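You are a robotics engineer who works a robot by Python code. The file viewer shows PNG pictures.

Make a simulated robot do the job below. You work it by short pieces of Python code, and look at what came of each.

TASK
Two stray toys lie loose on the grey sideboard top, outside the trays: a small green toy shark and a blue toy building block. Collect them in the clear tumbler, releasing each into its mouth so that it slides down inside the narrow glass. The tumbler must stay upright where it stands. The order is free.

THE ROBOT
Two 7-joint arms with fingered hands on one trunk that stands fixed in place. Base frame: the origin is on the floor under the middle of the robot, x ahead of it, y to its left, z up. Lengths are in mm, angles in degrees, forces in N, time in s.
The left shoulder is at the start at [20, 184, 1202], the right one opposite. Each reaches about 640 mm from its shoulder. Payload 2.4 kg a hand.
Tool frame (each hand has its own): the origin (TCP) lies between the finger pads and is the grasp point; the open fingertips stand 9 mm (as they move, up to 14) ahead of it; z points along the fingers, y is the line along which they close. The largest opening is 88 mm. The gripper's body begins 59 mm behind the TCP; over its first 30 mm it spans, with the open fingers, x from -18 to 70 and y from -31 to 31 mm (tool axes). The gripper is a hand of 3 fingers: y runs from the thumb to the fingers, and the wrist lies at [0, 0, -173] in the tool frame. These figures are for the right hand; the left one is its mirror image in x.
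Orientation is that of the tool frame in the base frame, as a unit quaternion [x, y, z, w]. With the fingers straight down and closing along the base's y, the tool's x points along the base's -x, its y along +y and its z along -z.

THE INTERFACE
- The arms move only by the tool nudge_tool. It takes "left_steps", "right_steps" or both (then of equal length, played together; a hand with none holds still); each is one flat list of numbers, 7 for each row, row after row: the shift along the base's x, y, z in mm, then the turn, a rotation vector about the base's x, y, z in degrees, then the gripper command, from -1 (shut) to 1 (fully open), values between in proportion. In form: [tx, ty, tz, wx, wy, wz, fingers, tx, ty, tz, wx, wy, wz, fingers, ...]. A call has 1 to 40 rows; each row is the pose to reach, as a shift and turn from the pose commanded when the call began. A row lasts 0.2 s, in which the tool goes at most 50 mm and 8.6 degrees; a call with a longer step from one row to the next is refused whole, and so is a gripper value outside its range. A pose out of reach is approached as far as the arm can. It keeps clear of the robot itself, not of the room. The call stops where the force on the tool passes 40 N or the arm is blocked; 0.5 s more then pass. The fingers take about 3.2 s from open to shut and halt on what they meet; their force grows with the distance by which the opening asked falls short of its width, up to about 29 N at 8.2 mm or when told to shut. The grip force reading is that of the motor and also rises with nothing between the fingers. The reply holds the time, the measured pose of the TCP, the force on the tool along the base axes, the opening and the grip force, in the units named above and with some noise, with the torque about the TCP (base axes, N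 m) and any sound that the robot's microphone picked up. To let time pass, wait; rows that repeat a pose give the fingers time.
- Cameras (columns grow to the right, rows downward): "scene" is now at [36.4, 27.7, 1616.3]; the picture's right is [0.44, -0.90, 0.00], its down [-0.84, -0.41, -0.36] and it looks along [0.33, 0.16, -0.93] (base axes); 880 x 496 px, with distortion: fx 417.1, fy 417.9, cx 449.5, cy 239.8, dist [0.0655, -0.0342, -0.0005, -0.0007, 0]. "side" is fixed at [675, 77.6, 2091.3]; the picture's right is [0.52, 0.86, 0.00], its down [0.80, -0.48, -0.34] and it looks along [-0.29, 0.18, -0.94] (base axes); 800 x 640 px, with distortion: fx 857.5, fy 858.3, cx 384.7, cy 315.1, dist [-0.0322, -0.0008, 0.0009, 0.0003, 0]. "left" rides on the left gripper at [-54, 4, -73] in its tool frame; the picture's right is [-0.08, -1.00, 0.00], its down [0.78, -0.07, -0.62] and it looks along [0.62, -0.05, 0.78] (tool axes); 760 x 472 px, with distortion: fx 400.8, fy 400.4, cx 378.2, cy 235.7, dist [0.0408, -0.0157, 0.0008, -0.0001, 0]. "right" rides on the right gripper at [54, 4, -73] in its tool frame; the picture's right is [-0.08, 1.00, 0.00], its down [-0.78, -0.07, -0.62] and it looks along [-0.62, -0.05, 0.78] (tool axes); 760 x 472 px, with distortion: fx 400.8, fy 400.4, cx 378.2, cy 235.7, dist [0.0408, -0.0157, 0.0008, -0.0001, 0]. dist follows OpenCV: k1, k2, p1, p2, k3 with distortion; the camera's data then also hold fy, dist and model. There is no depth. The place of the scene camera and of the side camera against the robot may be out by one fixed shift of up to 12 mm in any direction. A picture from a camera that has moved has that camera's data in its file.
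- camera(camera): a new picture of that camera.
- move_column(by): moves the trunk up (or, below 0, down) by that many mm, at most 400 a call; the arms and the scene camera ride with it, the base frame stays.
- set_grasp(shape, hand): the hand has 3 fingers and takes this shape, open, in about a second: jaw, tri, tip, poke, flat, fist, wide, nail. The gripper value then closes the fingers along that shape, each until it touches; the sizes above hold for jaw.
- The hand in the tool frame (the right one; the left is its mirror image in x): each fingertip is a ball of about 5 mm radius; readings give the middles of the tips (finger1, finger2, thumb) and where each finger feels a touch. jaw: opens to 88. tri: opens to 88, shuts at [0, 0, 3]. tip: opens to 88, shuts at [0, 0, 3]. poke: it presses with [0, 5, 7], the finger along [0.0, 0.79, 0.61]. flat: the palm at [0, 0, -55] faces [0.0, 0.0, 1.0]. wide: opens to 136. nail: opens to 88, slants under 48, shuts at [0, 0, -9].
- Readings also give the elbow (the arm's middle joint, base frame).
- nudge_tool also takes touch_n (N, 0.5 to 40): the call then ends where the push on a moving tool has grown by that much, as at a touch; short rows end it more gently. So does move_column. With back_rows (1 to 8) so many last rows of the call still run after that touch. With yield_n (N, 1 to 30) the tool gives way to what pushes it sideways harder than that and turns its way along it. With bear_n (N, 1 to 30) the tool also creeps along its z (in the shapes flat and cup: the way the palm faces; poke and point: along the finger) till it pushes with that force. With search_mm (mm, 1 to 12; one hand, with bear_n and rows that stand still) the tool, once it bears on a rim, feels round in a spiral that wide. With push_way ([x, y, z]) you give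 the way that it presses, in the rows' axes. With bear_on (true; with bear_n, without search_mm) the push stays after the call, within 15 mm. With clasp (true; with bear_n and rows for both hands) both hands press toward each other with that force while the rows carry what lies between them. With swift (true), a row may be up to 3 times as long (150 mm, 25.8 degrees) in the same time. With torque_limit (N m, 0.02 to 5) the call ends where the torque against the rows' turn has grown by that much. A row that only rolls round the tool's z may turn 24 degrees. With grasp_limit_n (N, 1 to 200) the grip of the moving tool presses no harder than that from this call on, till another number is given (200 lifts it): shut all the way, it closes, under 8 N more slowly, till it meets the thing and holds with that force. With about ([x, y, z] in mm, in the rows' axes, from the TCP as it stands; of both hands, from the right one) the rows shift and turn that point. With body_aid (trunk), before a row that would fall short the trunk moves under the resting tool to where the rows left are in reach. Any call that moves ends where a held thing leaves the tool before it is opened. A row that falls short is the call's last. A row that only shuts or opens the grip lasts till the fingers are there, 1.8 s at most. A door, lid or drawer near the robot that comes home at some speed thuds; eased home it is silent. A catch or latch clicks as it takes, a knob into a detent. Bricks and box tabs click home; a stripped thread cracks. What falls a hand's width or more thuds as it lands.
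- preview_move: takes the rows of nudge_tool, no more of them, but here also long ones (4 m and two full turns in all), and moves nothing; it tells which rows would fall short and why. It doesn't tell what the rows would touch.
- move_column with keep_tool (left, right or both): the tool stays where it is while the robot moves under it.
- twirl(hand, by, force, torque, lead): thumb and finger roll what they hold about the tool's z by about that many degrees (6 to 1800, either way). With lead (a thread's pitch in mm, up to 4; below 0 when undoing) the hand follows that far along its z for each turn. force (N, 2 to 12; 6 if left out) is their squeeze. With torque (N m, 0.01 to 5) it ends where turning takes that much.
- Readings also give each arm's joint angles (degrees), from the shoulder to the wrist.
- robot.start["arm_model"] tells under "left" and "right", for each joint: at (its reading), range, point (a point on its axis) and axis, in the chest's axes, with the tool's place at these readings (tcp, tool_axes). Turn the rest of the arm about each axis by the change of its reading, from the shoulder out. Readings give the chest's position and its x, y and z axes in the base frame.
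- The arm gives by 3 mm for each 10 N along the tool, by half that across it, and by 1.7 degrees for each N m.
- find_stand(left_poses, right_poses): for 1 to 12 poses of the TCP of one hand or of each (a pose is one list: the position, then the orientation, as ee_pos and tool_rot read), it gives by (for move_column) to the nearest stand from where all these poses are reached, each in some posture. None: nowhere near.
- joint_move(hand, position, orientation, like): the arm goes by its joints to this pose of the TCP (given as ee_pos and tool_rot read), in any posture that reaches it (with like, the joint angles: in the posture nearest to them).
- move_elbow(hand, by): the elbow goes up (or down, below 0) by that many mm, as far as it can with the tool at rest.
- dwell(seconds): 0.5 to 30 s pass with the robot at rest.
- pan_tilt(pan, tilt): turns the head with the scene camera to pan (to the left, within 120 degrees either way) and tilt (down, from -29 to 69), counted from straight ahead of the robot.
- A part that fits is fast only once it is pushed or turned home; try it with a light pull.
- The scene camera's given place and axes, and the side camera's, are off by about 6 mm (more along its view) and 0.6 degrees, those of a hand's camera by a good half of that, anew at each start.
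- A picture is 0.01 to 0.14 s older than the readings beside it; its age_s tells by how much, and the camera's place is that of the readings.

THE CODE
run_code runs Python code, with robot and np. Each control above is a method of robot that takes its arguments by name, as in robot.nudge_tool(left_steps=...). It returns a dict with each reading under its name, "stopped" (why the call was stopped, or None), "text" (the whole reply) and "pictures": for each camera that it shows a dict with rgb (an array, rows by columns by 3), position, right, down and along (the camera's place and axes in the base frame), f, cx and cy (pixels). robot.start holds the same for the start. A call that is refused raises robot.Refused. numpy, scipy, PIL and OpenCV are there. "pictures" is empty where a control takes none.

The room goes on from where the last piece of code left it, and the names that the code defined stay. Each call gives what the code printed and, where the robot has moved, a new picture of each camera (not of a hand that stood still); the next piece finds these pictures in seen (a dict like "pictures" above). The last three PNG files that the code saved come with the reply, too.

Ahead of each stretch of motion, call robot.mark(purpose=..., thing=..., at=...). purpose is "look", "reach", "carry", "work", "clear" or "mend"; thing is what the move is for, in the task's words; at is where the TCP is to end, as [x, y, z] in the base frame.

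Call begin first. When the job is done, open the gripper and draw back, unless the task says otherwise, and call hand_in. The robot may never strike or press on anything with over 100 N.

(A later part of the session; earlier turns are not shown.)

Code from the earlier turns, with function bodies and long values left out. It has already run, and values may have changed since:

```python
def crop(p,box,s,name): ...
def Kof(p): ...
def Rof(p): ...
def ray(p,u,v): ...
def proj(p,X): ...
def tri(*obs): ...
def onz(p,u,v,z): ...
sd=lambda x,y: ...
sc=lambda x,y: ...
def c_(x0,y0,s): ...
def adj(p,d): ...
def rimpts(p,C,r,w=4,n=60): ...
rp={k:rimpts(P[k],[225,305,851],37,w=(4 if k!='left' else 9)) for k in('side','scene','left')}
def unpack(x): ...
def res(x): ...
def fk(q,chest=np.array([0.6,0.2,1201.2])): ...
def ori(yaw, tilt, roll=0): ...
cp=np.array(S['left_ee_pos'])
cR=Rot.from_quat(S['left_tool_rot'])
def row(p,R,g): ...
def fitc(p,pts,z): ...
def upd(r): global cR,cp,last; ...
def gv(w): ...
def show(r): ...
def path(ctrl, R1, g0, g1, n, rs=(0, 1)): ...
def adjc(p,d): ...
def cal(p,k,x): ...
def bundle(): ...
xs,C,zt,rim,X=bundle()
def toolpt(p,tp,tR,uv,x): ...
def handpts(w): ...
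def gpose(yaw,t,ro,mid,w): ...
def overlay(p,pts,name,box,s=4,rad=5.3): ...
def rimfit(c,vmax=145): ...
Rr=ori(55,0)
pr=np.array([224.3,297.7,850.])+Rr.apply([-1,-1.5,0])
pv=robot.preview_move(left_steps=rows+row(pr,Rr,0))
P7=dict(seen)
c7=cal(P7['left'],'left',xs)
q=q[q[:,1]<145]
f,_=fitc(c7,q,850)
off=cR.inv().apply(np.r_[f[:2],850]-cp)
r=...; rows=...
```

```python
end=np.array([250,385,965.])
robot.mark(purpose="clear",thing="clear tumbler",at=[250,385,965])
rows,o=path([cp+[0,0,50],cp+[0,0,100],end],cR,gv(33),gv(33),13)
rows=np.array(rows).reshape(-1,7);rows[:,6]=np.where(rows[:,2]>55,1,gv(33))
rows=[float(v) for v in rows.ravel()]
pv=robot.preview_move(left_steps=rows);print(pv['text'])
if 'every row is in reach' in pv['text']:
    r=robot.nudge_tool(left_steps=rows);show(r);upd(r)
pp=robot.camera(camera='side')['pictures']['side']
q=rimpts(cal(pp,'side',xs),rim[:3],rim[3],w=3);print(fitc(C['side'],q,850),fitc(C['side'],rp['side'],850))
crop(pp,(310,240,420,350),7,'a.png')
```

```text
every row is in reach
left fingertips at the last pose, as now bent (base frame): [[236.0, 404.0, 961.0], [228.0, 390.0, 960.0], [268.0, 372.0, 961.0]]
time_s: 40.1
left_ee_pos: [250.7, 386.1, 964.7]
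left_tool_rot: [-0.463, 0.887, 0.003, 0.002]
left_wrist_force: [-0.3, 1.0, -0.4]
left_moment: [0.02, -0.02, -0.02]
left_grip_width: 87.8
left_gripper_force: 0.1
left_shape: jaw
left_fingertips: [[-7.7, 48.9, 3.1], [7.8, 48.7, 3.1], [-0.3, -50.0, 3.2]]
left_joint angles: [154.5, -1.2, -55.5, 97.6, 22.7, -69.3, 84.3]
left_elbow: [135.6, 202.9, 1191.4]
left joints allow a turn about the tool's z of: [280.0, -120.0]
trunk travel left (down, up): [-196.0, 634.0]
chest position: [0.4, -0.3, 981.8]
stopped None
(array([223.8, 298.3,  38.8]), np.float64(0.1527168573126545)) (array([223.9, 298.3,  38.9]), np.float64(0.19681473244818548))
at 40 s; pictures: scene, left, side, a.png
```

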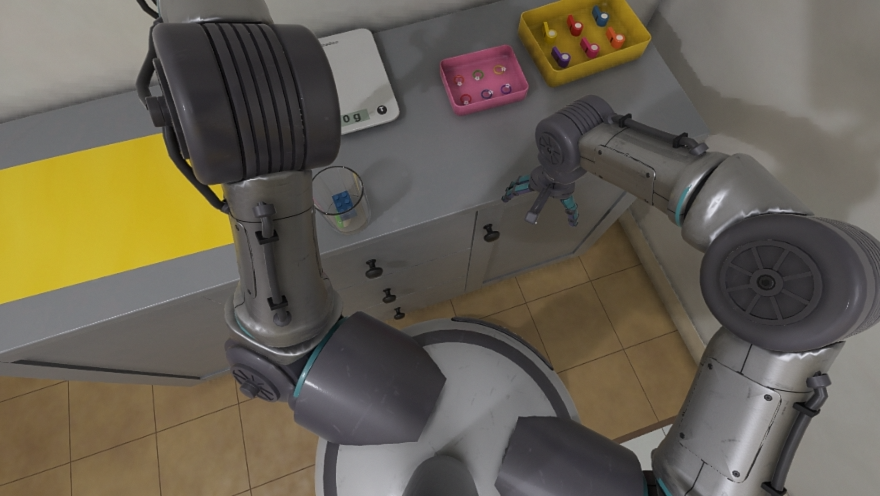

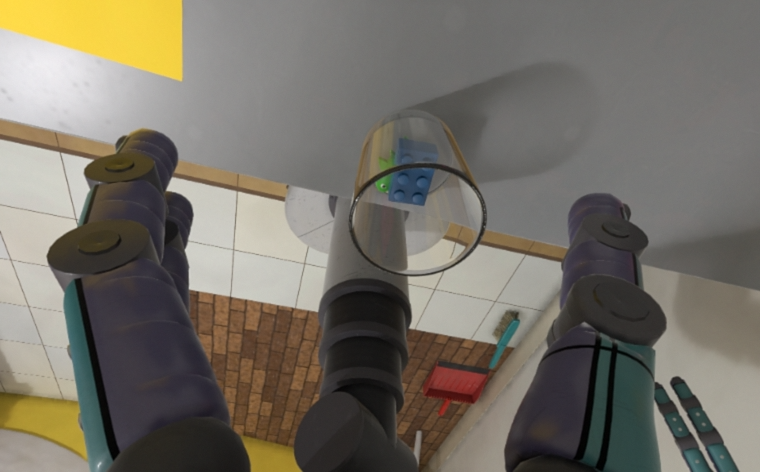

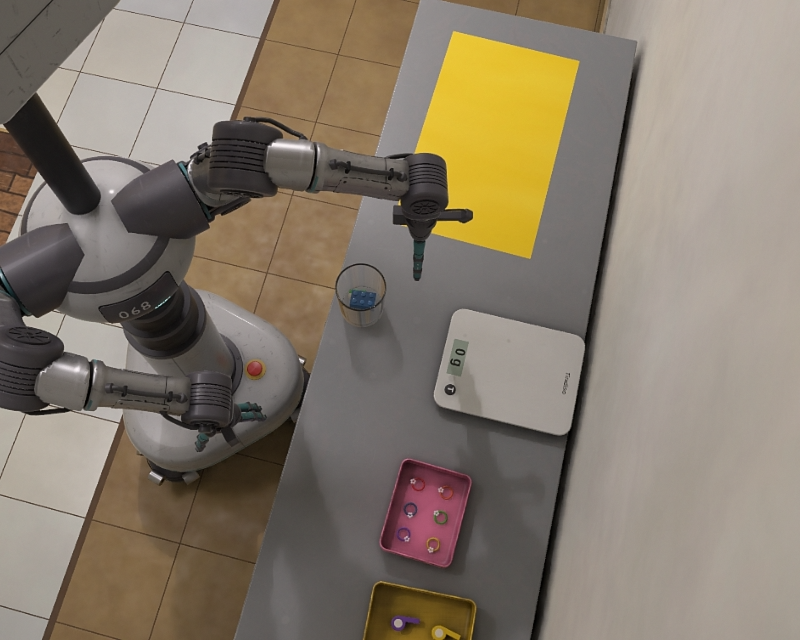

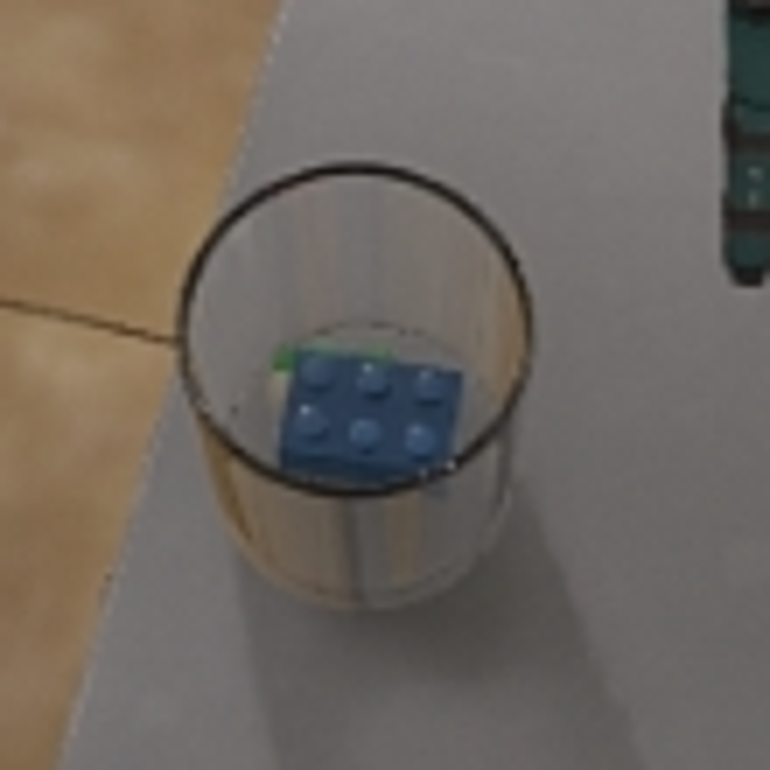

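Request:
hand_in()

```text
Handed in.
```

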